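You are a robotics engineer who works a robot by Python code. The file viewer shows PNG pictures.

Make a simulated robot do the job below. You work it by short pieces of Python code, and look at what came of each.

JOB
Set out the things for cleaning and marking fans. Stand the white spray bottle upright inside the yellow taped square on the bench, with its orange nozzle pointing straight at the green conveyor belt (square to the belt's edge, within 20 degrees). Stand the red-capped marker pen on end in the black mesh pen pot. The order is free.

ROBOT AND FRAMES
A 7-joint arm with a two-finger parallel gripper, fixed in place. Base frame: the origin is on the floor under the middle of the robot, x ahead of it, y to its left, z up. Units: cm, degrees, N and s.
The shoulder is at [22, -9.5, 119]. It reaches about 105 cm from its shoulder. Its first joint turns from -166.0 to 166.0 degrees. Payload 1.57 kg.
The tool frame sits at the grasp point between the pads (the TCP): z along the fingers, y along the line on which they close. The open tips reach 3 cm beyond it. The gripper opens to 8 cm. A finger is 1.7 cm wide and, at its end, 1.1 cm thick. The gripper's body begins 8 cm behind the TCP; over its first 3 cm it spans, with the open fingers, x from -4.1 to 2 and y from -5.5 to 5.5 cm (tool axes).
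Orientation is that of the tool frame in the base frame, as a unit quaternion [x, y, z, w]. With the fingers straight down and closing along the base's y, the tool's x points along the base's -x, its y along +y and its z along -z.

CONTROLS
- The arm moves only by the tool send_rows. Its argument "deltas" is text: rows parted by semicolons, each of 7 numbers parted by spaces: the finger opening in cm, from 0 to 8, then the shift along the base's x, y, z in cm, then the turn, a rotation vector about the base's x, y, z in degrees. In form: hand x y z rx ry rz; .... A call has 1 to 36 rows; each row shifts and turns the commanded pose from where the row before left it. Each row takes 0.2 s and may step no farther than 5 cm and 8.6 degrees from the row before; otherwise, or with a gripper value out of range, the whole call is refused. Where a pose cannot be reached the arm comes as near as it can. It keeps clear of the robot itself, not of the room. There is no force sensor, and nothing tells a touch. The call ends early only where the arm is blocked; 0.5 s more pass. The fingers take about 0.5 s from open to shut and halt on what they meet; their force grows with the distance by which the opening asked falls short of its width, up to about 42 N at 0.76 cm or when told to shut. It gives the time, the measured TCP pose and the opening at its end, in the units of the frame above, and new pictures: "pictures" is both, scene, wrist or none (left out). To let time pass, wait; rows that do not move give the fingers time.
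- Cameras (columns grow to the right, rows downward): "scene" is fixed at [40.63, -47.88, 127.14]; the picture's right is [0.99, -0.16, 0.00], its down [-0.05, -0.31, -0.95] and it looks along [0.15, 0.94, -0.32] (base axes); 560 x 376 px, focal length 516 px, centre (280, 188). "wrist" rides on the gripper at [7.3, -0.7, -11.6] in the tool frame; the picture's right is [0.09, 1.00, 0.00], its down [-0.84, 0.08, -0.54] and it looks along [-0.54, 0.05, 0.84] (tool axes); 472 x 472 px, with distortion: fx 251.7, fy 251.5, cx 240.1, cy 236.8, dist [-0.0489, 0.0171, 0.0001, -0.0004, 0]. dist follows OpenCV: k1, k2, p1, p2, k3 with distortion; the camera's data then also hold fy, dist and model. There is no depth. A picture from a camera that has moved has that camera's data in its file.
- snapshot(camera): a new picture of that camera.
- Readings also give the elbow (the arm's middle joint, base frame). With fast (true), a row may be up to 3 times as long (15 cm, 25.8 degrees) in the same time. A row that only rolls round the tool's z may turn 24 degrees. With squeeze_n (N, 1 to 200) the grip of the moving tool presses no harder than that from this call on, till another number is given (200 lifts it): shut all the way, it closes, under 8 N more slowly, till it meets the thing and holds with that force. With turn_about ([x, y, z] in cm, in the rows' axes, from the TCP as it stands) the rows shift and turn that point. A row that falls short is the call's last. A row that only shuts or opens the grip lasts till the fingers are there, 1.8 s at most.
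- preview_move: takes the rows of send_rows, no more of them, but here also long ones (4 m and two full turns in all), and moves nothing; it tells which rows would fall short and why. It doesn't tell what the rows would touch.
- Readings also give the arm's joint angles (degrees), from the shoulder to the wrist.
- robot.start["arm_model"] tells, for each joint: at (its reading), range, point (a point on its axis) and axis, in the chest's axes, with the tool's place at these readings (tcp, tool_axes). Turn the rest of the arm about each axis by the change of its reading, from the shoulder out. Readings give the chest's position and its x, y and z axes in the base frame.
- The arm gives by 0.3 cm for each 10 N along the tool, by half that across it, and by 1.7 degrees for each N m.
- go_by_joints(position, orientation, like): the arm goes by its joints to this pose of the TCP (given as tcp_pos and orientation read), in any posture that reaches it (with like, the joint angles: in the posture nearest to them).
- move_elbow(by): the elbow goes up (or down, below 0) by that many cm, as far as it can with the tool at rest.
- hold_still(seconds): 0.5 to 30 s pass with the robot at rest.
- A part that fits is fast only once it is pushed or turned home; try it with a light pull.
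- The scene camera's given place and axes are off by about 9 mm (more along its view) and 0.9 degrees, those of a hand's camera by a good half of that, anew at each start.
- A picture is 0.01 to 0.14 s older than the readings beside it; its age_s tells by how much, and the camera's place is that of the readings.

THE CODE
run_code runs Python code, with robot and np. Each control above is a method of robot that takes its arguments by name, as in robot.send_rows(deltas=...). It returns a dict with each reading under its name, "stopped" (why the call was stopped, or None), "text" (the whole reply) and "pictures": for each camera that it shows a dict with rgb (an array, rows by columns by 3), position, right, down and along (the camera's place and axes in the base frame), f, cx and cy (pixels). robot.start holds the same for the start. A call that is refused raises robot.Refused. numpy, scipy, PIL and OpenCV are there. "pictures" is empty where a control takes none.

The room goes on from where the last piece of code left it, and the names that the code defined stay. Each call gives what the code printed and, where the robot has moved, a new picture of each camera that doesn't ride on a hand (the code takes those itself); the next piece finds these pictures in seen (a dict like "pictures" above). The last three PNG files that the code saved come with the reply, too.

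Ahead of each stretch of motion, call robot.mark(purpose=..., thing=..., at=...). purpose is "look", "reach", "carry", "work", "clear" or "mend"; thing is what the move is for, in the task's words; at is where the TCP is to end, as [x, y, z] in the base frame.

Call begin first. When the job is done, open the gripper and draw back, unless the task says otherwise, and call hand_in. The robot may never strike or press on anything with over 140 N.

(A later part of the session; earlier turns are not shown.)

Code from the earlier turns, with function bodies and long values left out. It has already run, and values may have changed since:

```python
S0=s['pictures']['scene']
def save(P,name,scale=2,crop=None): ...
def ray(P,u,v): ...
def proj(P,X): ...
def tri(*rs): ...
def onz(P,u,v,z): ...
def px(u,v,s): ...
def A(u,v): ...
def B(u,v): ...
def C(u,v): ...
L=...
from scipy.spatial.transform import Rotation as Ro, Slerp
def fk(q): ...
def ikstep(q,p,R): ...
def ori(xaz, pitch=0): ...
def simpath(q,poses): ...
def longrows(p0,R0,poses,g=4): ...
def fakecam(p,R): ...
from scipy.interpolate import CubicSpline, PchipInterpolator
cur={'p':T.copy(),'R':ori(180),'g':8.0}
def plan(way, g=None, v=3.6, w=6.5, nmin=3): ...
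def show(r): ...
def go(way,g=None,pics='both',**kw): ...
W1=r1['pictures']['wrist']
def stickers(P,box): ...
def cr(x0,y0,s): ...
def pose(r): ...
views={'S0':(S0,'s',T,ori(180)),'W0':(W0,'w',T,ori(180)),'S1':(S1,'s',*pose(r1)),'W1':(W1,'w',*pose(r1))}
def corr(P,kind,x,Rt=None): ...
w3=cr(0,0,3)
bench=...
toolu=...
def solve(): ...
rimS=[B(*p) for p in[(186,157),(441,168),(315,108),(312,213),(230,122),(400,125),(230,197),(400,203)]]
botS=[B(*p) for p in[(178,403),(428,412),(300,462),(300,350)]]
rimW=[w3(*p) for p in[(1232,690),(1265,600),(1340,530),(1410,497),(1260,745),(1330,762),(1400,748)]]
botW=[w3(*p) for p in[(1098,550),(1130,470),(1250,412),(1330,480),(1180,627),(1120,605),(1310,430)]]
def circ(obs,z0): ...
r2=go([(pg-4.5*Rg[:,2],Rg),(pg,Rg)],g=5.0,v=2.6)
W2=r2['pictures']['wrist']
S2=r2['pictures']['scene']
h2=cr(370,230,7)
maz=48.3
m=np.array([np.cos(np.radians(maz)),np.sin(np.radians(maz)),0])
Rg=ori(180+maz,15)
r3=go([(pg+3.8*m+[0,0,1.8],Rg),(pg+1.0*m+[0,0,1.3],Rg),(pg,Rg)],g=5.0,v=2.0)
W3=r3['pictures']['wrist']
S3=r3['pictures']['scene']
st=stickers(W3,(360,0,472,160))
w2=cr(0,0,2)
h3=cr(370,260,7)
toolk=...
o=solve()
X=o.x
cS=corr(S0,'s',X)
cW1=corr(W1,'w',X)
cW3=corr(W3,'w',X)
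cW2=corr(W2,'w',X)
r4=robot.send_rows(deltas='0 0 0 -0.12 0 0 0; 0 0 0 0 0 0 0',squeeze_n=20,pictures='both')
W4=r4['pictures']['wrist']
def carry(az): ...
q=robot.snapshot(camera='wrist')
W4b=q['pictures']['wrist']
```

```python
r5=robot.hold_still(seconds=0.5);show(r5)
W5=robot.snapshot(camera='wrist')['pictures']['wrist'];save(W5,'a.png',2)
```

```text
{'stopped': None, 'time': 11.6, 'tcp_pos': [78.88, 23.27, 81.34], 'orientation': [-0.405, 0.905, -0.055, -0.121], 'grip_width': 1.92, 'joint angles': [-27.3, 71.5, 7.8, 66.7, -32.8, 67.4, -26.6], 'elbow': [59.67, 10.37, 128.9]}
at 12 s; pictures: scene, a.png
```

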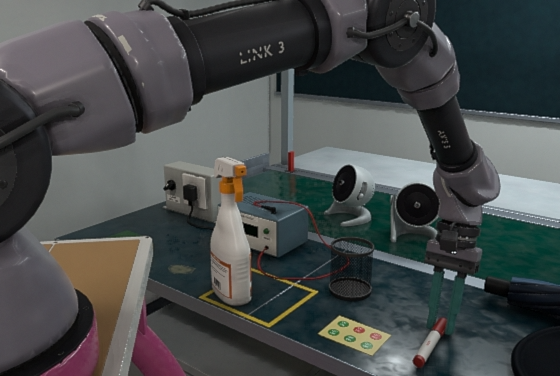

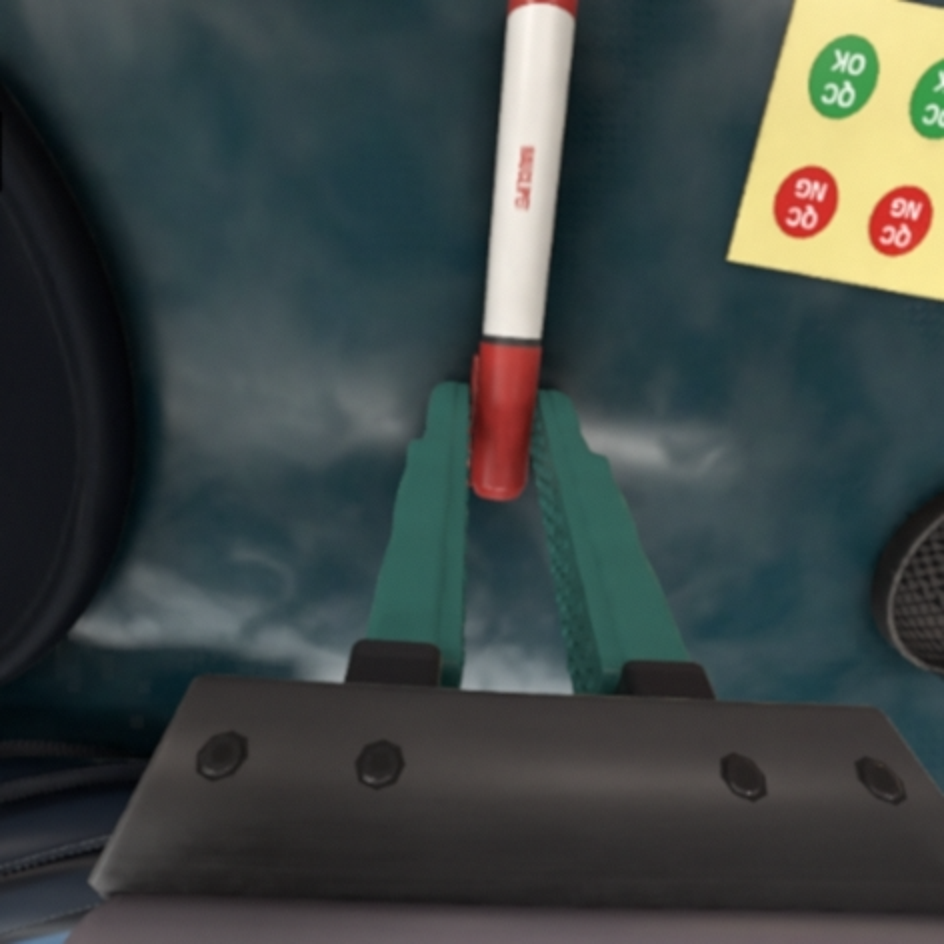

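```python
pot=np.array([67.37,38.88])
p5,R5=pose(r5)
tailT=R5.T@(np.array([71.21,14.64,78.9])-p5);tailT[1]=0;print(tailT)
Rp=ori(180+50,-75);pf=np.r_[pot,78.45]-Rp@tailT;print(pf)
way=[(cur['p']+[-.3,0.2,5],Rg),((73.5,27,97),ori(229,-22)),(pf+[0,0,11.8],Rp)]
rows,_,_,_,pp,rr=plan(way)
for p,R in zip(pp,rr.as_matrix()):
    t=p+R@tailT;c=p+R@[9.8,-.7,-13.3];print(p,'tail',t,round(np.linalg.norm(t[:2]-pot),1),'cam',c)
robot.mark(purpose='carry',thing='red-capped marker pen',at=[float(a) for a in pf])
r6=go(way)
W6=r6['pictures']['wrist'];S6=r6['pictures']['scene'];save(W6,'a.png',2);save(S6,'b.png',3)
```

```text
[10.5   0.    5.39]
[65.77 36.97 89.98]
[79.09 23.35 81.3 ] tail [71.41 14.74 78.8 ] 24.5 cam [75.6  18.39 96.68]
[79.07 23.37 82.07] tail [71.39 14.75 79.58] 24.5 cam [75.58 18.4  97.45]
[78.96 23.44 84.34] tail [71.28 14.83 81.84] 24.4 cam [75.47 18.48 99.72]
[78.65 23.64 87.25] tail [71.05 15.11 84.28] 24.1 cam [ 74.75  18.2  102.37]
[78.03 24.01 89.65] tail [70.72 15.76 85.43] 23.4 cam [ 73.06  17.33 103.94]
[77.14 24.53 91.81] tail [70.2  16.66 86.4 ] 22.4 cam [ 71.18  16.69 105.1 ]
[76.09 25.16 93.71] tail [69.6  17.79 87.17] 21.2 cam [ 69.22  16.26 105.82]
[74.99 25.88 95.3 ] tail [69.03 19.08 87.72] 19.9 cam [ 67.29  16.01 106.1 ]
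[73.93 26.65 96.55] tail [68.58 20.51 88.02] 18.4 cam [ 65.52  15.92 105.91]
[73.   27.44 97.49] tail [68.31 22.04 88.11] 16.9 cam [ 63.98  15.98 105.28]
[72.08 28.34 98.36] tail [68.1  23.75 88.24] 15.1 cam [ 62.59  16.26 104.49]
[71.16 29.34 99.17] tail [67.94 25.62 88.45] 13.3 cam [ 61.31  16.8  103.57]
[70.24 30.44 99.92] tail [67.81 27.64 88.71] 11.2 cam [ 60.16  17.59 102.52]
[ 69.31  31.64 100.56] tail [67.71 29.8  89.02] 9.1 cam [ 59.14  18.62 101.35]
[ 68.38  32.93 101.09] tail [67.62 32.07 89.35] 6.8 cam [ 58.24  19.9  100.05]
[ 67.45  34.3  101.49] tail [67.54 34.43 89.69] 4.5 cam [57.48 21.42 98.63]
[ 66.52  35.75 101.72] tail [67.45 36.88 90.01] 2.0 cam [56.84 23.17 97.08]
[ 65.95  36.66 101.78] tail [67.39 38.38 90.19] 0.5 cam [56.51 24.33 96.1 ]
[ 65.77  36.97 101.78] tail [67.37 38.88 90.25] 0.0 cam [56.41 24.73 95.76]
{'stopped': None, 'time': 15.6, 'tcp_pos': [65.62, 36.84, 101.88], 'orientation': [-0.334, 0.719, 0.257, 0.552], 'grip_width': 1.91, 'joint angles': [-33.1, 47.8, 13.7, 128.1, 18.4, -81.9, 13.5], 'elbow': [50.61, 10.13, 145.26]}
err [-0.15 -0.13  0.1 ] [ 0.07  0.   -0.13]
at 16 s; pictures: scene, a.png, b.png
```

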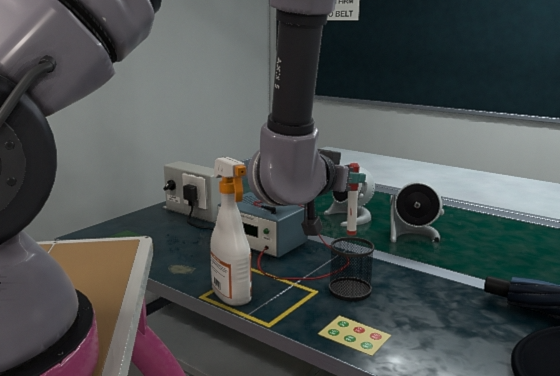

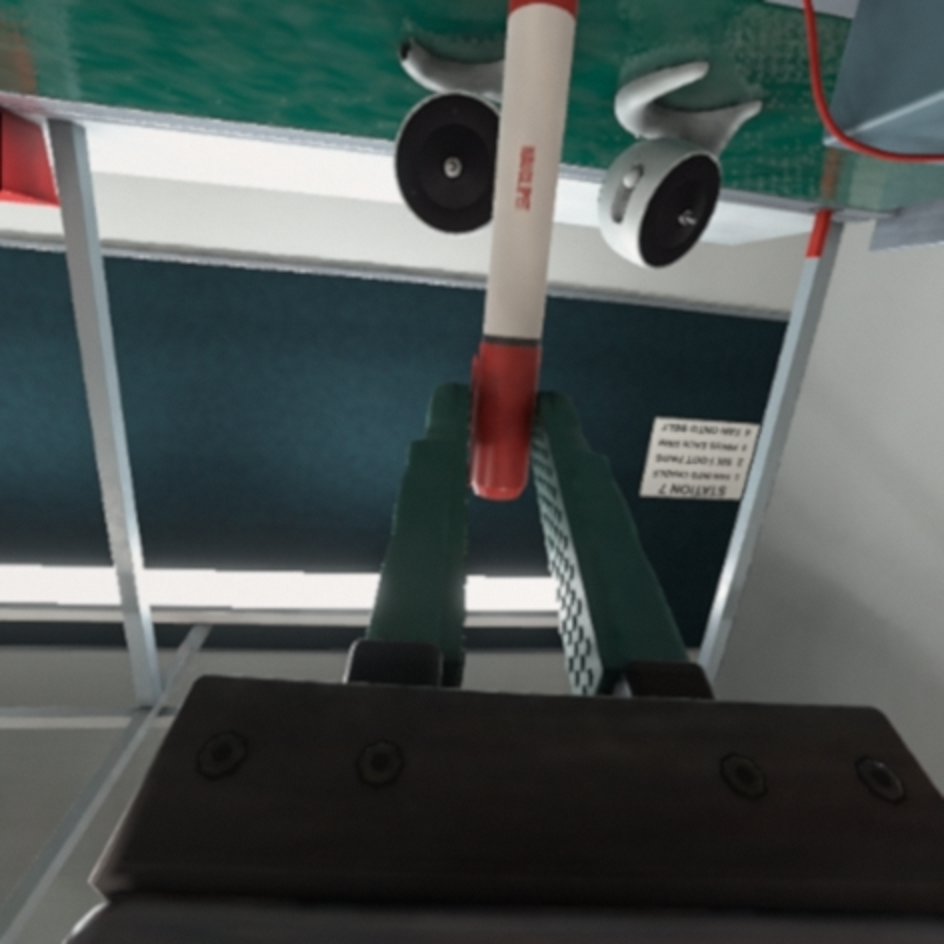

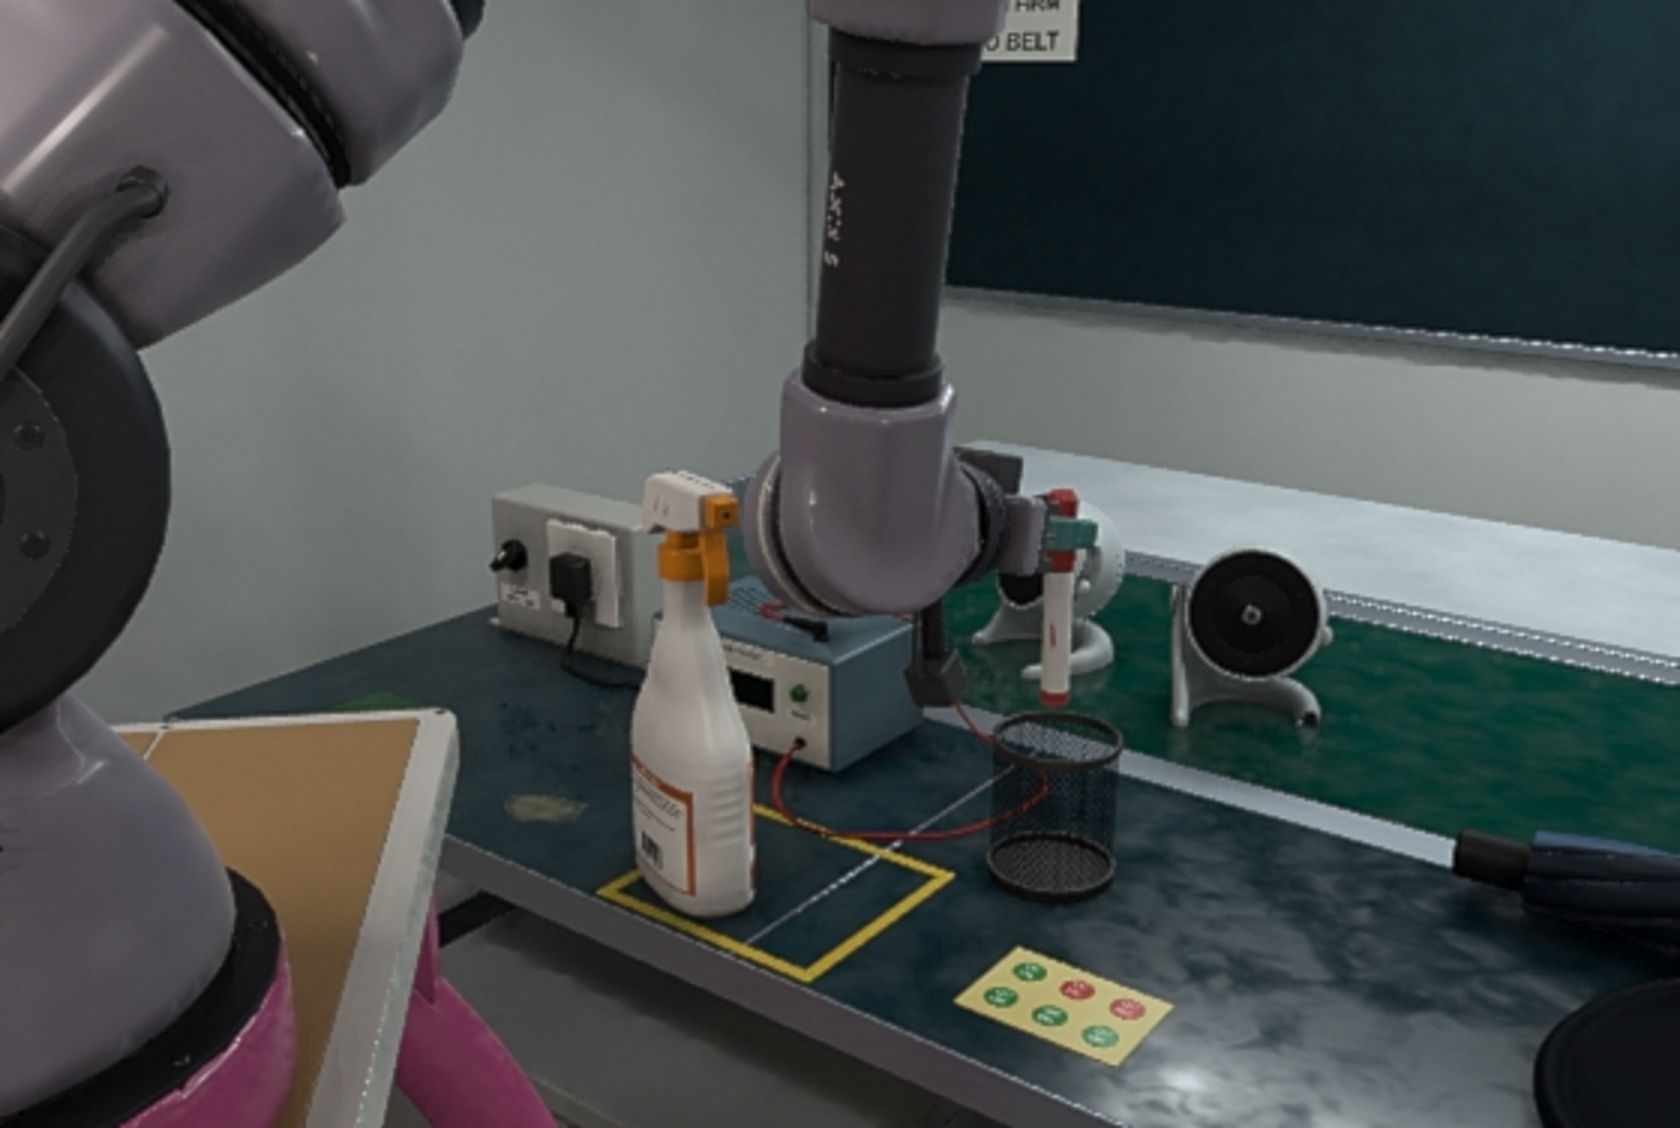

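```python
p6,R6=pose(r6);print(proj(cS,p6+R6@tailT),w3(1054,702))
pf=np.r_[pot+[.1,.1],78.35]-Rp@tailT
robot.mark(purpose='carry',thing='red-capped marker pen',at=[float(a) for a in pf])
r7=go([(pf,Rp)],v=2.0)
W7=r7['pictures']['wrist'];S7=r7['pictures']['scene'];save(W7,'a.png',2);save(S7,'b.png',7,(280,195,410,320))
```

```text
[352.14 231.8 ] (351.0, 233.66666666666666)
{'stopped': None, 'time': 17.4, 'tcp_pos': [65.62, 37.12, 90.04], 'orientation': [-0.335, 0.718, 0.259, 0.553], 'grip_width': 1.91, 'joint angles': [-33.1, 64.8, 12.9, 120.4, 19.7, -92.9, 15.1], 'elbow': [55.73, 13.59, 133.92]}
err [-0.25  0.05  0.16] [ 0.24 -0.09  0.09]
at 17 s; pictures: scene, a.png, b.png
```

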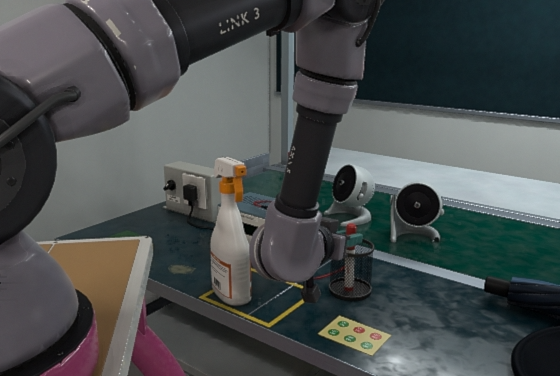

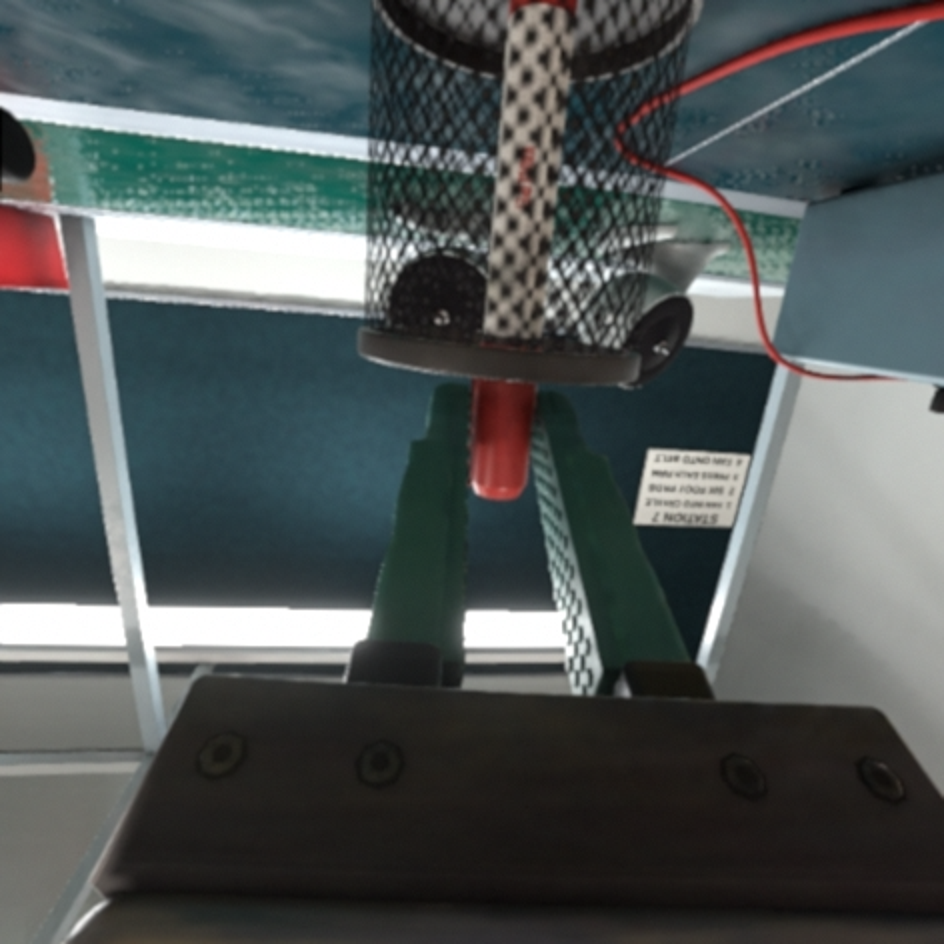

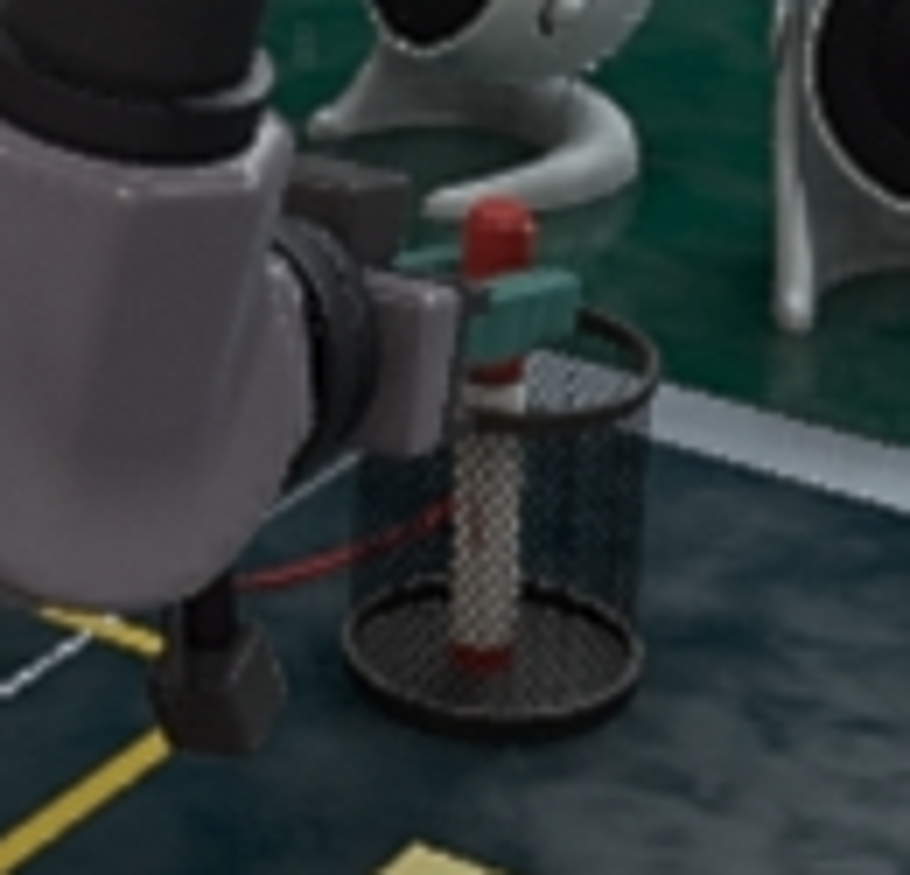

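```python
ZB=78.0
for k,p in L.items(): print(k,onz(cS,*p,ZB))
bf=onz(cS,*A(375,1128),ZB)
o_,d=ray(cS,*A(301,370));ax=o_+d*(40.2-o_[1])/d[1];print('neck',ax)
def atY(uv,y):
    o_,d=ray(cS,*uv);return o_+d*(y-o_[1])/d[1]
print('top',atY(A(300,98),40.2),'collar',atY(A(295,255),38.7),atY(A(295,340),38.7),'headlow',atY(A(290,222),39))
for z in(101.5,102,102.5):
    a=onz(cS,*A(295,85),z);b=onz(cS,*A(410,128),z);print(z,a,b,np.degrees(np.arctan2(*(b-a)[1::-1])))
def orir(az,pitch,roll): return ori(180+az,pitch)@Ro.from_euler('z',roll,degrees=True).as_matrix()
pa=np.array([44.6,39.5,113.])
way=[(pf+[-1.8,-2.2,3.5],Rp),((61,32,104),orir(51,-62,8)),((55,33,113),orir(56,-35,55)),((48.5,37,115),orir(63,-10,108)),(pa,orir(66,0,134))]
print(np.degrees(np.arctan2(way[-1][1][1,0],way[-1][1][0,0])))
rows,_,_,_,pp,rr=plan(way,g=6);print(len(pp),robot.preview_move(deltas=rows)['text'])
q=np.array(r7['joint angles'])
for p,R in zip(pp,rr.as_matrix()):
    q,e=ikstep(q,p,R);c=p+R@[9.8,-.7,-13.3];print(p,'tip',p+3*R[:,2],'cam',c,np.round(q))
```

```text
sqL [38.01 39.89 78.  ]
sqN [50.12 27.94 78.  ]
sqR [61.19 39.23 78.  ]
sqFarEdge [49.07 51.2  78.  ]
belt1 [64.09 64.79 78.  ]
belt2 [93.21 36.41 78.  ]
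beltg1 [78.09 56.88 78.  ]
beltg2 [95.28 40.27 78.  ]
edge1 [35.4  41.65 78.  ]
edge2 [51.54 25.73 78.  ]
potfront [66.35 35.12 78.  ]
potL [63.36 39.86 78.  ]
potR [71.71 38.46 78.  ]
botfront [45.34 35.68 78.  ]
boxc [55.22 55.66 78.  ]
boxc2 [64.03 64.73 78.  ]
neck [44.05 40.2  97.62]
top [ 44.19  40.2  104.86] collar [ 43.91  38.7  101.18] [43.86 38.7  98.93] headlow [ 43.82  39.   101.96]
101.5 [ 44.61  54.91 101.5 ] [ 47.6   49.62 101.5 ] -60.48951883262706
102 [ 44.53  52.93 102.  ] [ 47.47  47.74 102.  ] -60.48951883262702
102.5 [ 44.46  50.94 102.5 ] [ 47.34  45.85 102.5 ] -60.489518832627034
112.0
28 every row is in reach
[65.87 37.07 89.88] tip [67.73 39.29 89.11] cam [56.51 24.83 83.86] [-33.  65.  13. 120.  19. -93.  15.]
[65.56 36.68 90.41] tip [67.42 38.9  89.63] cam [56.21 24.44 84.38] [-33.  64.  13. 121.  20. -93.  15.]
[64.68 35.57 92.03] tip [66.54 37.79 91.25] cam [55.32 23.33 86.  ] [-32.  62.  13. 124.  20. -94.  15.]
[63.48 34.21 95.1 ] tip [65.32 36.41 94.22] cam [53.83 21.94 89.64] [-32.  56.  14. 130.  20. -91.  16.]
[62.49 33.03 98.83] tip [64.28 35.18 97.75] cam [52.33 20.72 94.48] [-31.  48.  14. 134.  18. -82.  16.]
[ 61.6  32.2 102.3] tip [ 63.32  34.3  101.02] cam [51.03 19.9  99.08] [-31.  40.  14. 137.  16. -71.  16.]
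[ 60.74  32.   104.54] tip [ 62.41  34.03 103.08] cam [ 49.66  19.92 102.44] [-31.  35.  15. 138.  14. -61.  16.]
[ 59.93  32.04 106.21] tip [ 61.56  33.97 104.6 ] cam [ 48.01  20.62 105.19] [-32.  30.  17. 138.  16. -52.  18.]
[ 59.16  32.11 107.73] tip [ 60.74  33.95 105.97] cam [ 46.55  21.41 107.86] [-32.  26.  18. 137.  17. -43.  19.]
[ 58.42  32.21 109.07] tip [ 59.93  33.97 107.17] cam [ 45.28  22.27 110.41] [-32.  23.  19. 136.  18. -34.  20.]
[ 57.7   32.35 110.24] tip [ 59.12  34.02 108.2 ] cam [ 44.18  23.17 112.84] [-32.  20.  19. 135.  20. -26.  20.]
[ 56.98  32.5  111.24] tip [ 58.3   34.1  109.07] cam [ 43.26  24.12 115.12] [-33.  18.  19. 134.  22. -18.  20.]
[ 56.26  32.68 112.05] tip [ 57.46  34.2  109.76] cam [ 42.51  25.09 117.23] [-35.  17.  17. 132.  26. -10.  19.]
[ 55.52  32.87 112.68] tip [ 56.58  34.33 110.29] cam [ 41.91  26.07 119.15] [-39.  15.  13. 130.  29.  -3.  18.]
[ 54.76  33.07 113.13] tip [ 55.71  34.45 110.64] cam [ 41.3   27.23 120.77] [-50.  14.   1. 129.  32.   4.  19.]
[ 53.99  33.36 113.51] tip [ 54.91  34.61 110.94] cam [ 40.58  28.91 122.09] [-69.  15. -18. 127.  29.  11.  26.]
[ 53.24  33.75 113.87] tip [ 54.1   34.86 111.22] cam [ 40.04  30.69 123.35] [-80.  16. -29. 125.  24.  17.  36.]
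[ 52.48  34.22 114.19] tip [ 53.27  35.2  111.47] cam [ 39.68  32.53 124.53] [-87.  17. -36. 123.  20.  23.  44.]
[ 51.71  34.75 114.47] tip [ 52.41  35.61 111.68] cam [ 39.49  34.41 125.61] [-91.  18. -40. 121.  17.  29.  51.]
[ 50.92  35.31 114.7 ] tip [ 51.52  36.06 111.85] cam [ 39.45  36.29 126.56] [-93.  20. -42. 118.  15.  35.  56.]
[ 50.11  35.9  114.87] tip [ 50.6   36.54 111.98] cam [ 39.54  38.12 127.38] [-95.  21. -44. 116.  14.  41.  61.]
[ 49.27  36.49 114.97] tip [ 49.63  37.03 112.04] cam [ 39.75  39.88 128.05] [-96.  23. -45. 114.  14.  46.  65.]
[ 48.39  37.07 115.  ] tip [ 48.63  37.52 112.04] cam [ 40.    41.57 128.51] [-97.  24. -46. 112.  14.  51.  69.]
[ 47.46  37.66 114.78] tip [ 47.65  37.98 111.8 ] cam [ 39.97  43.45 128.33] [-99.  26. -47. 110.  12.  55.  75.]
[ 46.47  38.29 114.28] tip [ 46.6   38.49 111.28] cam [ 40.02  45.27 127.8 ] [-100.   29.  -49.  108.   12.   59.   80.]
[ 45.44  38.96 113.6 ] tip [ 45.51  39.04 110.6 ] cam [ 40.13  47.01 127.03] [-101.   31.  -49.  107.   12.   63.   85.]
[ 44.81  39.36 113.15] tip [ 44.83  39.38 110.15] cam [ 40.24  48.   126.49] [-102.   32.  -50.  106.   12.   65.   88.]
[ 44.6  39.5 113. ] tip [ 44.6  39.5 110. ] cam [ 40.28  48.32 126.3 ] [-102.   33.  -50.  105.   12.   66.   89.]
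at 17 s; pictures: scene
```

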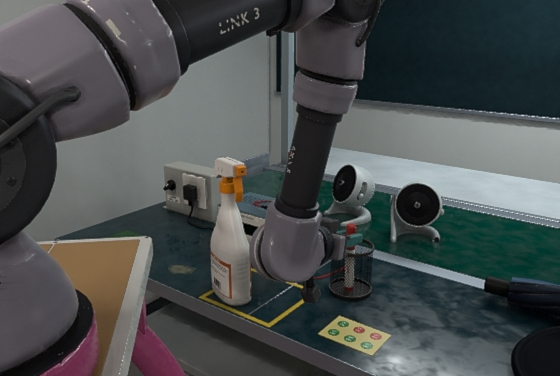

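```python
pa=np.array([44.3,39.8,113.]);Ra=ori(120)
q0,_=ikstep(r7['joint angles'],cur['p'],cur['R'])
q1,_=ikstep(q0,pf+[-1.6,-1.9,3.6],Rp)
q2,_=ikstep(q1,np.array([61.5,33,103.]),orir(52,-64,8))
q4,_=ikstep([-60,30,8,102,-20,60,100],pa,Ra)
q3=(q2+q4)/2
q3,_=ikstep(q3,fk(q3)[0]*[1,1,0]+[0,0,113],fk(q3)[1])
print(q0,q1,q2,q3,q4,sep='\n')
Q=np.array([q0,q1,q2,q3,q4]);s=np.array([0,1.6,5,14,23.])
f=PchipInterpolator(s,Q)
wayj=[fk(f(x))[:2] for x in np.linspace(0,23,24)[1:-1]]+[(pa,Ra)]
rows,_,_,_,pp,rr=plan(wayj,g=6.0,w=7);print(len(pp),robot.preview_move(deltas=rows)['text'])
q=np.array(r7['joint angles'])
for p,R in zip(pp,rr.as_matrix()):
    q,e=ikstep(q,p,R);c=p+R@[9.8,-.7,-13.3];print(p,'tip',p+3*R[:,2],'cam',c,np.round(q))
robot.mark(purpose='clear',thing='red-capped marker pen',at=[float(a) for a in cur['p']])
r8=robot.send_rows(deltas='5 0 0 0 0 0 0',squeeze_n=200,pictures='both');show(r8);cur['g']=5
W8=r8['pictures']['wrist'];S8=r8['pictures']['scene'];save(W8,'a.png',2);save(S8,'b.png',7,(280,195,410,320))
```

```text
[-33.04  65.17  12.69 119.86  19.48 -92.52  15.15]
[-31.84  60.1   13.53 126.39  20.53 -94.23  15.49]
[-31.5   38.97  14.47 136.15  13.42 -67.06  16.86]
[-42.53  21.28  14.38 117.62  -5.83  11.73  60.72]
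[-61.9   24.61   4.64 104.9  -18.34  59.13 111.9 ]
26 every row is in reach
[65.87 37.07 89.88] tip [67.73 39.29 89.11] cam [56.51 24.83 83.86] [-33.  65.  13. 120.  19. -93.  15.]
[65.55 36.6  90.37] tip [67.41 38.82 89.59] cam [56.18 24.37 84.35] [-33.  64.  13. 121.  20. -93.  15.]
[64.73 35.59 92.02] tip [66.6  37.81 91.24] cam [55.35 23.37 86.03] [-32.  62.  13. 124.  20. -94.  15.]
[63.79 34.89 95.4 ] tip [65.64 37.11 94.6 ] cam [54.42 22.61 89.49] [-32.  57.  14. 129.  20. -92.  16.]
[62.98 34.32 98.83] tip [64.77 36.54 97.9 ] cam [53.3  21.96 93.62] [-32.  50.  14. 132.  18. -85.  16.]
[ 61.91  33.4  101.93] tip [ 63.62  35.57 100.76] cam [51.69 20.98 98.08] [-32.  42.  14. 135.  15. -74.  16.]
[ 61.4   32.99 103.58] tip [ 63.02  35.08 102.15] cam [ 50.54  20.74 101.33] [-31.  37.  15. 136.  12. -61.  17.]
[ 61.23  33.4  104.78] tip [ 62.75  35.41 103.15] cam [ 49.72  21.56 103.91] [-30.  33.  17. 135.  10. -50.  19.]
[ 60.97  34.26 106.06] tip [ 62.4   36.21 104.28] cam [ 48.89  22.98 106.46] [-30.  31.  18. 133.   9. -41.  22.]
[ 60.58  35.28 107.39] tip [ 61.91  37.16 105.48] cam [ 48.02  24.66 109.03] [-29.  29.  20. 130.   9. -32.  24.]
[ 60.03  36.34 108.74] tip [ 61.26  38.17 106.7 ] cam [ 47.1   26.46 111.65] [-30.  27.  22. 128.  10. -23.  26.]
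[ 59.3   37.39 110.03] tip [ 60.43  39.14 107.88] cam [ 46.13  28.32 114.25] [-31.  25.  22. 126.  13. -15.  27.]
[ 58.39  38.35 111.22] tip [ 59.41  40.03 108.96] cam [ 45.12  30.19 116.77] [-34.  23.  20. 123.  17.  -7.  28.]
[ 57.28  39.19 112.21] tip [ 58.19  40.78 109.84] cam [ 44.08  32.01 119.11] [-40.  22.  14. 121.  20.   0.  28.]
[ 55.97  39.84 112.82] tip [ 56.76  41.33 110.35] cam [ 43.01  33.73 121.08] [-49.  21.   5. 119.  23.   8.  31.]
[ 54.49  40.25 113.02] tip [ 55.16  41.62 110.44] cam [ 41.94  35.33 122.6 ] [-58.  21.  -3. 117.  22.  15.  36.]
[ 53.02  40.44 113.07] tip [ 53.57  41.67 110.39] cam [ 41.    36.85 123.84] [-64.  21. -10. 115.  19.  22.  43.]
[ 51.69  40.48 113.19] tip [ 52.14  41.56 110.43] cam [ 40.28  38.34 124.96] [-70.  21. -15. 114.  16.  28.  50.]
[ 50.47  40.43 113.33] tip [ 50.82  41.36 110.5 ] cam [ 39.73  39.83 125.9 ] [-74.  22. -18. 112.  13.  34.  57.]
[ 49.33  40.31 113.47] tip [ 49.6   41.08 110.58] cam [ 39.35  41.29 126.62] [-77.  23. -21. 111.  10.  40.  63.]
[ 48.25  40.16 113.57] tip [ 48.45  40.77 110.64] cam [ 39.09  42.73 127.1 ] [-80.  23. -24. 110.   8.  45.  70.]
[ 47.21  40.02 113.6 ] tip [ 47.35  40.46 110.64] cam [ 38.94  44.14 127.31] [-83.  24. -26. 108.   6.  50.  76.]
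[ 46.19  39.89 113.53] tip [ 46.27  40.18 110.55] cam [ 38.87  45.53 127.25] [-86.  25. -28. 107.   4.  54.  83.]
[ 45.15  39.82 113.31] tip [ 45.19  39.95 110.32] cam [ 38.82  46.88 126.86] [-88.  26. -30. 106.   2.  58.  89.]
[ 44.52  39.8  113.09] tip [ 44.52  39.83 110.09] cam [ 38.79  47.68 126.46] [-89.  27. -31. 105.   2.  61.  92.]
[ 44.3  39.8 113. ] tip [ 44.3  39.8 110. ] cam [ 38.79  47.94 126.3 ] [-90.  28. -32. 105.   1.  61.  94.]
{'stopped': None, 'time': 18.2, 'tcp_pos': [65.7, 37.06, 90.02], 'orientation': [-0.335, 0.719, 0.258, 0.551], 'grip_width': 5.03, 'joint angles': [-33.1, 65.0, 12.9, 120.3, 19.7, -92.9, 15.1], 'elbow': [55.66, 13.68, 133.83]}
at 18 s; pictures: scene, a.png, b.png
```

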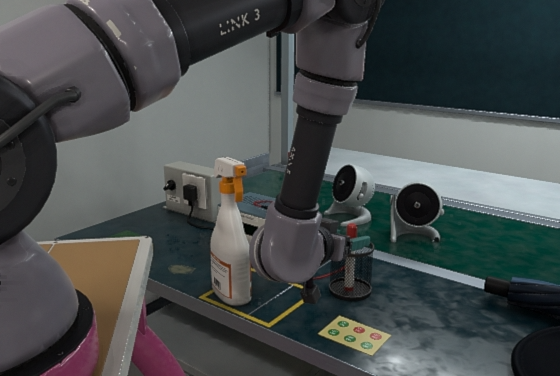

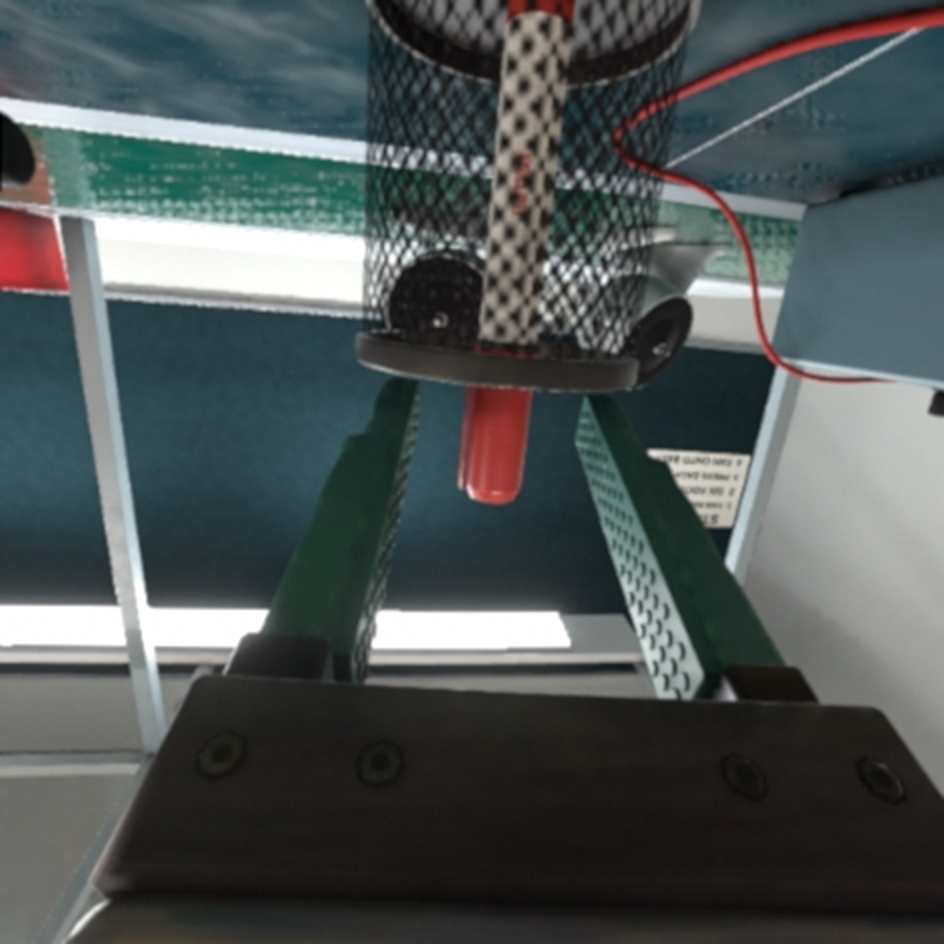

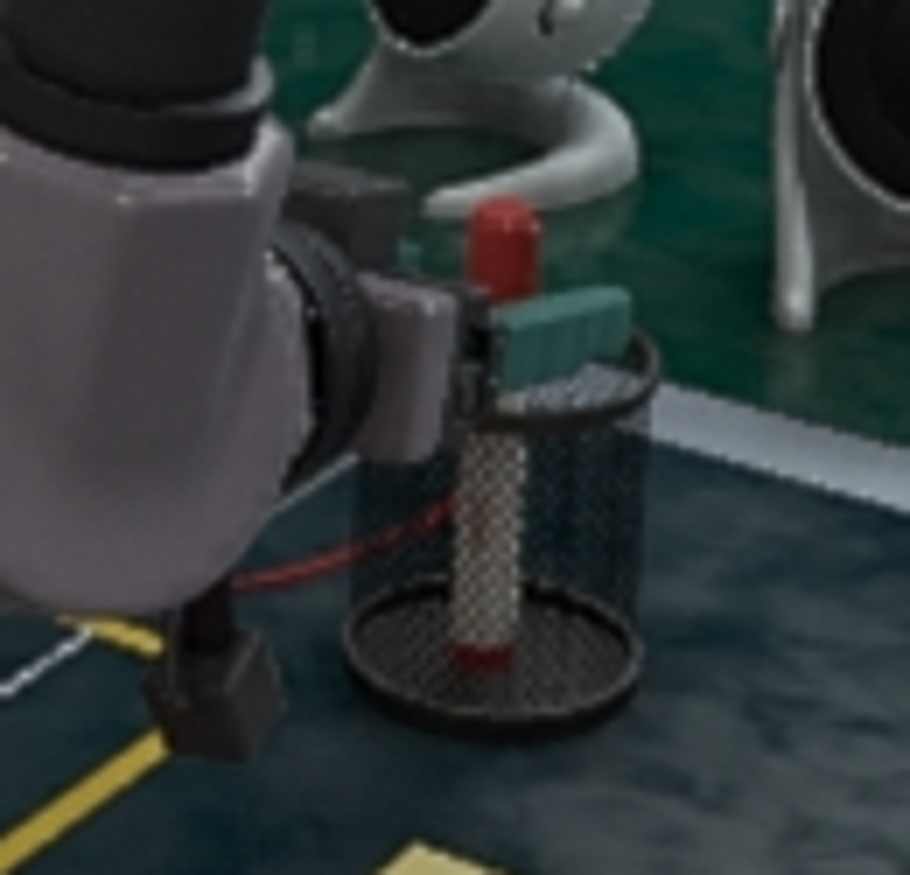

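```python
robot.mark(purpose='reach',thing='white spray bottle',at=[44.3,39.8,104])
r9=go(wayj,g=6.5,w=7)
W9=r9['pictures']['wrist'];S9=r9['pictures']['scene'];save(W9,'a.png',3);save(S9,'b.png',3)
```

```text
{'stopped': None, 'time': 23.7, 'tcp_pos': [44.23, 39.89, 113.13], 'orientation': [0.499, 0.866, 0.0, 0.0], 'grip_width': 6.52, 'joint angles': [-89.6, 27.2, -31.0, 104.8, 0.5, 61.8, 94.1], 'elbow': [24.34, 13.48, 155.89]}
err [-0.07  0.09  0.13] [0.  0.  0.1]
at 24 s; pictures: scene, a.png, b.png
```

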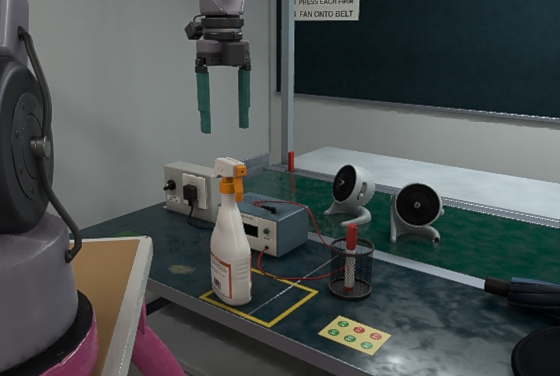

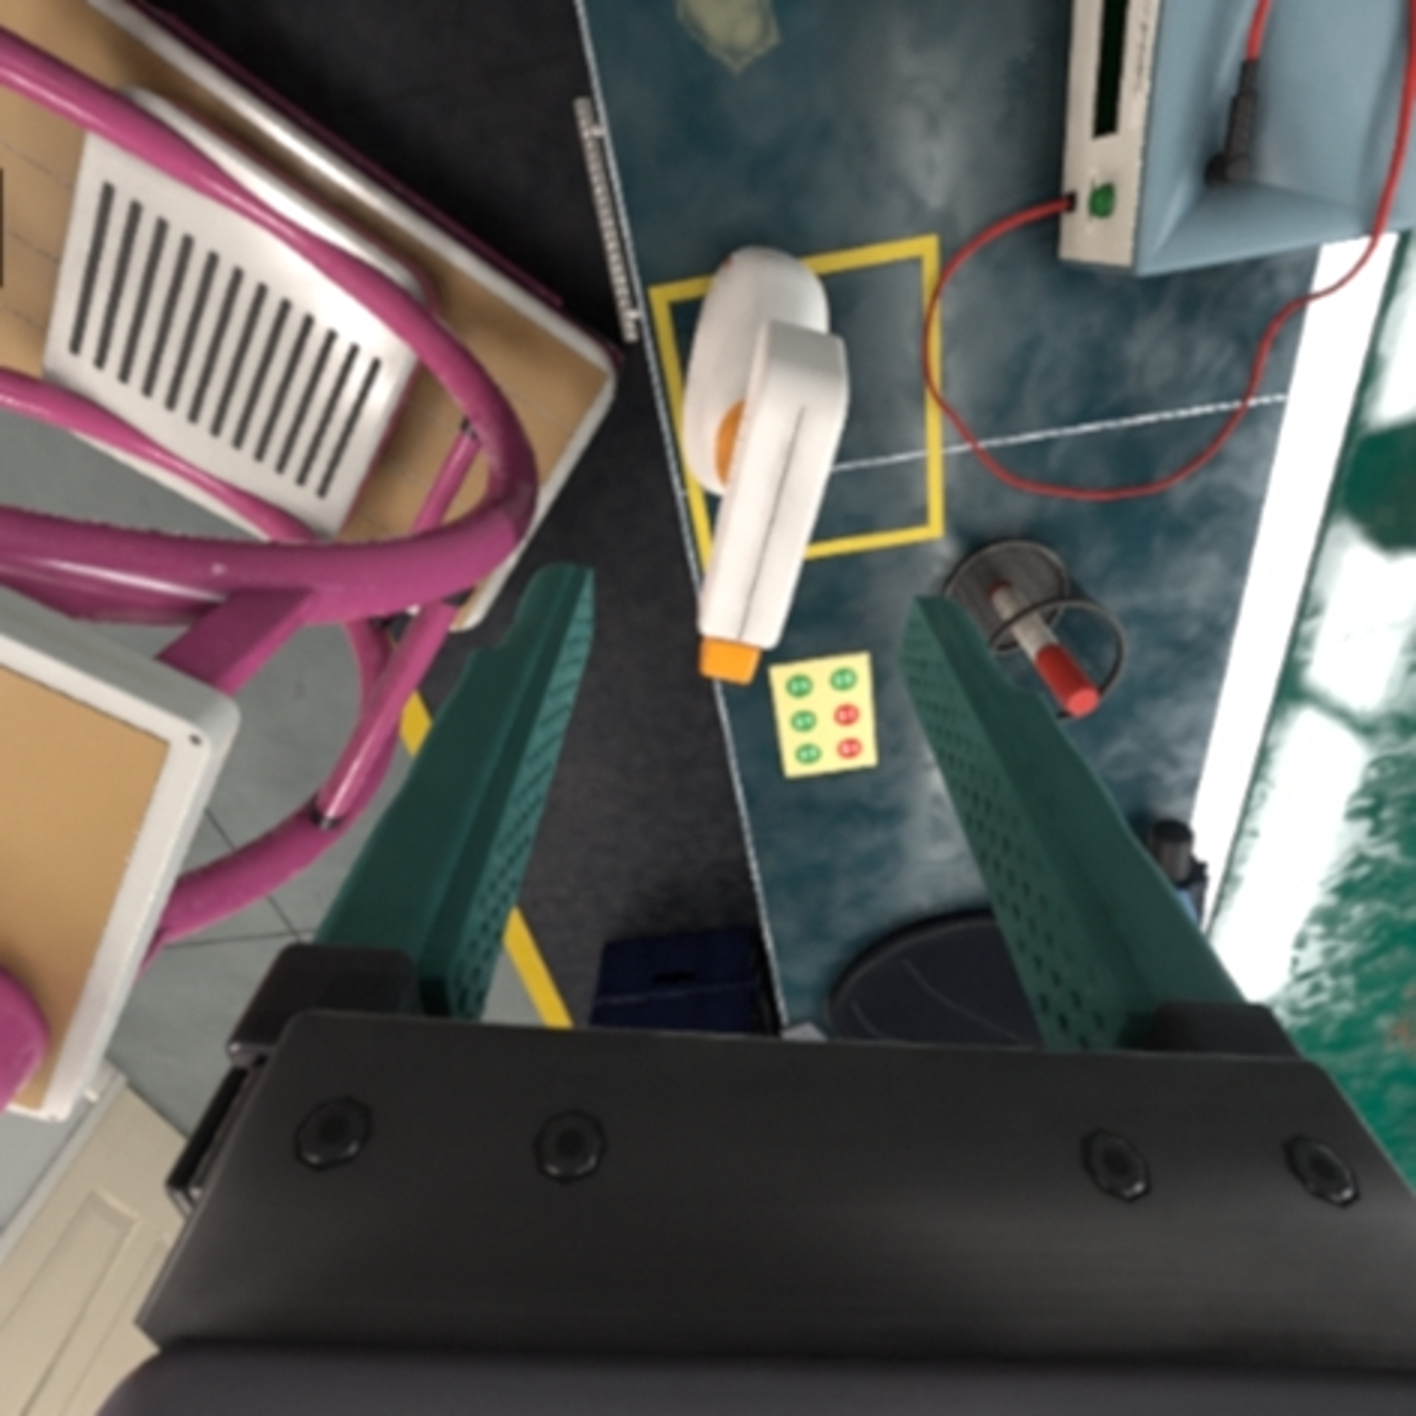

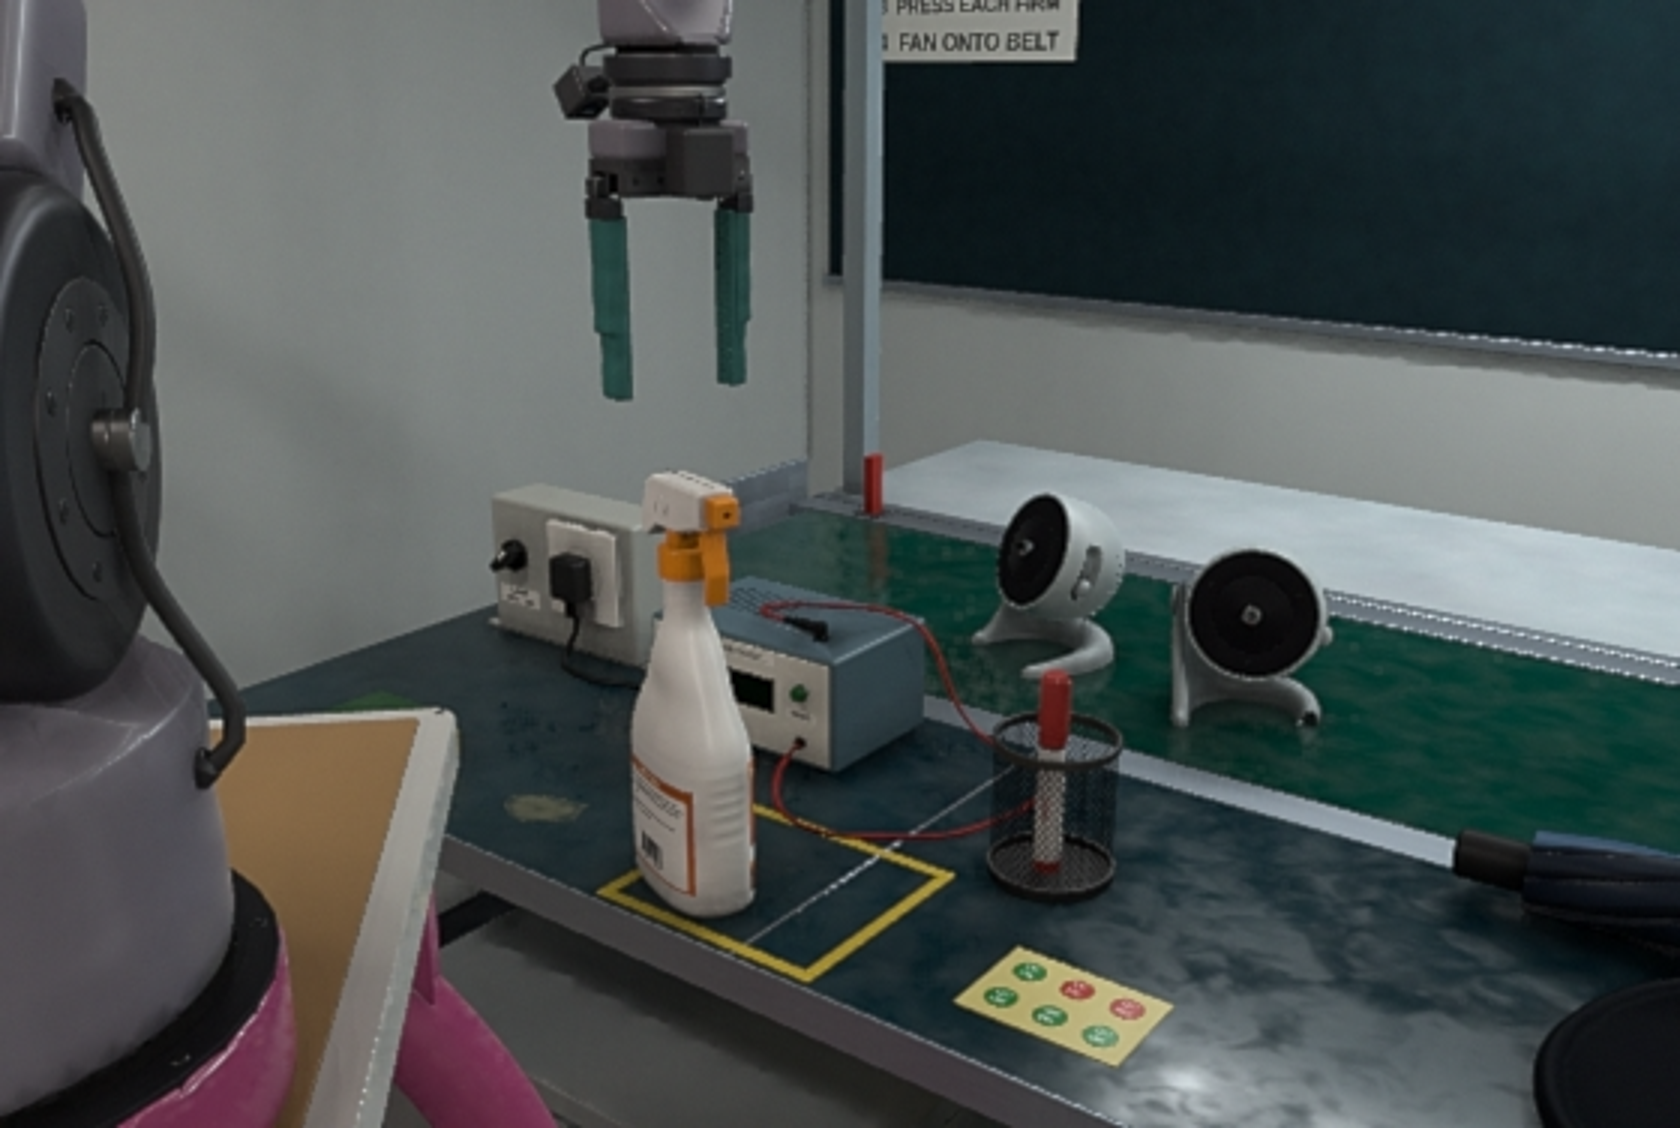

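```python
views['W9']=(W9,'w',*pose(r9));views['S9']=(S9,'s',*pose(r9))
for k,uv in dict(g2=(799,685),g3=(803,720),g4=(808,753),g1=(844,679),r1=(847,714),r2=(850,747),c4=(768,665),c1=(870,652),c2=(878,765),c3=(785,778),sqR=(943,537)).items(): bench[k]['W9']=w3(*uv)
bench['sqL']={'S0':A(95,1066),'W9':w3(648,287)}
toolk+=[('S9',w3(619,400),(0,-3.8,3),1.),('S9',w3(732,384),(0,3.8,3),1.)]
o=solve();X=o.x;ZB=X[12];cS=corr(S0,'s',X);cW9=corr(W9,'w',X)
sqF=onz(cW9,*w3(938,234),ZB);print('sqF',sqF)
b1=onz(cW9,*w3(1320,243),ZB);b2=onz(cW9,*w3(1195,800),ZB);print('belt',b1,b2,np.degrees(np.arctan2(*(b2-b1)[1::-1])))
b1=onz(cW9,*w3(1396,238),ZB);b2=onz(cW9,*w3(1215,925),ZB);print('belt',b1,b2,np.degrees(np.arctan2(*(b2-b1)[1::-1])))
print('seam front',tri(ray(cS,*A(375,136)),ray(cW9,*w3(741,637))))
print('nozzle top front',tri(ray(cS,*A(398,158)),ray(cW9,*w3(725,680))))
for z in(104.5,105,105.5):
    a=onz(cW9,*w3(803,407),z);b=onz(cW9,*w3(741,637),z);print(z,a,b,np.degrees(np.arctan2(*(b-a)[1::-1])))
    print([onz(cW9,*w3(*uv),z) for uv in[(750,400),(847,405),(702,625),(782,640),(775,325),(842,338)]])
save(W9,'a.png',7,(205,65,325,240));save(S9,'b.png',14,(200,148,260,215))
```

```text
cams [ 0.3  -0.22 -0.79  0.88 -0.84 -0.65 -0.6   0.21  0.17 -0.48  0.21 -0.17] bench 78.01883099546043 +- 0.08272809396297097 rms 0.6435722909198183 max 2.0307205522384684
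g1 [63.11 27.43]; r1 [65.34 25.21]; r2 [67.56 23.01]; g2 [60.9  25.14]; g3 [63.09 22.96]; g4 [65.3  20.71]; c1 [63.14 30.23]; c2 [70.36 23.04]; c3 [65.31 17.93]; c4 [58.1  25.11]; sqN [50.37 28.07]; sqR [61.41 39.42]; sqL [38.2  40.27]; [[ 1.95 -3.39 -9.01]
 [ 1.93 -1.87 -9.  ]
 [ 1.99  1.83 -9.02]
 [ 1.92  3.41 -8.98]]
sqF [49.31 51.42 78.02]
belt [66.2  63.39 78.02] [94.15 35.61 78.02] -44.82336750808954
belt [69.31 65.94 78.02] [108.99  27.55  78.02] -44.047991588367125
seam front (array([ 46.21,  36.94, 104.79]), [0.14972185749332417, 0.14972185749335104])
nozzle top front (array([ 46.7 ,  35.4 , 104.65]), [0.19283584850968777, 0.19283584850968608])
104.5 [ 43.82  43.06 104.5 ] [ 46.47  36.81 104.5 ] -67.04676690123493
[array([ 42.62,  42.4 , 104.5 ]), array([ 44.69,  43.76, 104.5 ]), array([ 45.28,  36.45, 104.5 ]), array([ 47.53,  37.45, 104.5 ]), array([ 42.07,  44.15, 104.5 ]), array([ 43.57,  44.88, 104.5 ])]
105 [ 43.72  43.11 105.  ] [ 46.3   37.01 105.  ] -67.046766901235
[array([ 42.55,  42.47, 105.  ]), array([ 44.57,  43.79, 105.  ]), array([ 45.14,  36.66, 105.  ]), array([ 47.34,  37.64, 105.  ]), array([ 42.01,  44.18, 105.  ]), array([ 43.48,  44.89, 105.  ])]
105.5 [ 43.62  43.16 105.5 ] [ 46.14  37.22 105.5 ] -67.04676690123496
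[array([ 42.48,  42.54, 105.5 ]), array([ 44.45,  43.83, 105.5 ]), array([ 45.01,  36.88, 105.5 ]), array([ 47.15,  37.83, 105.5 ]), array([ 41.96,  44.2 , 105.5 ]), array([ 43.39,  44.9 , 105.5 ])]
at 24 s; pictures: a.png, b.png
```

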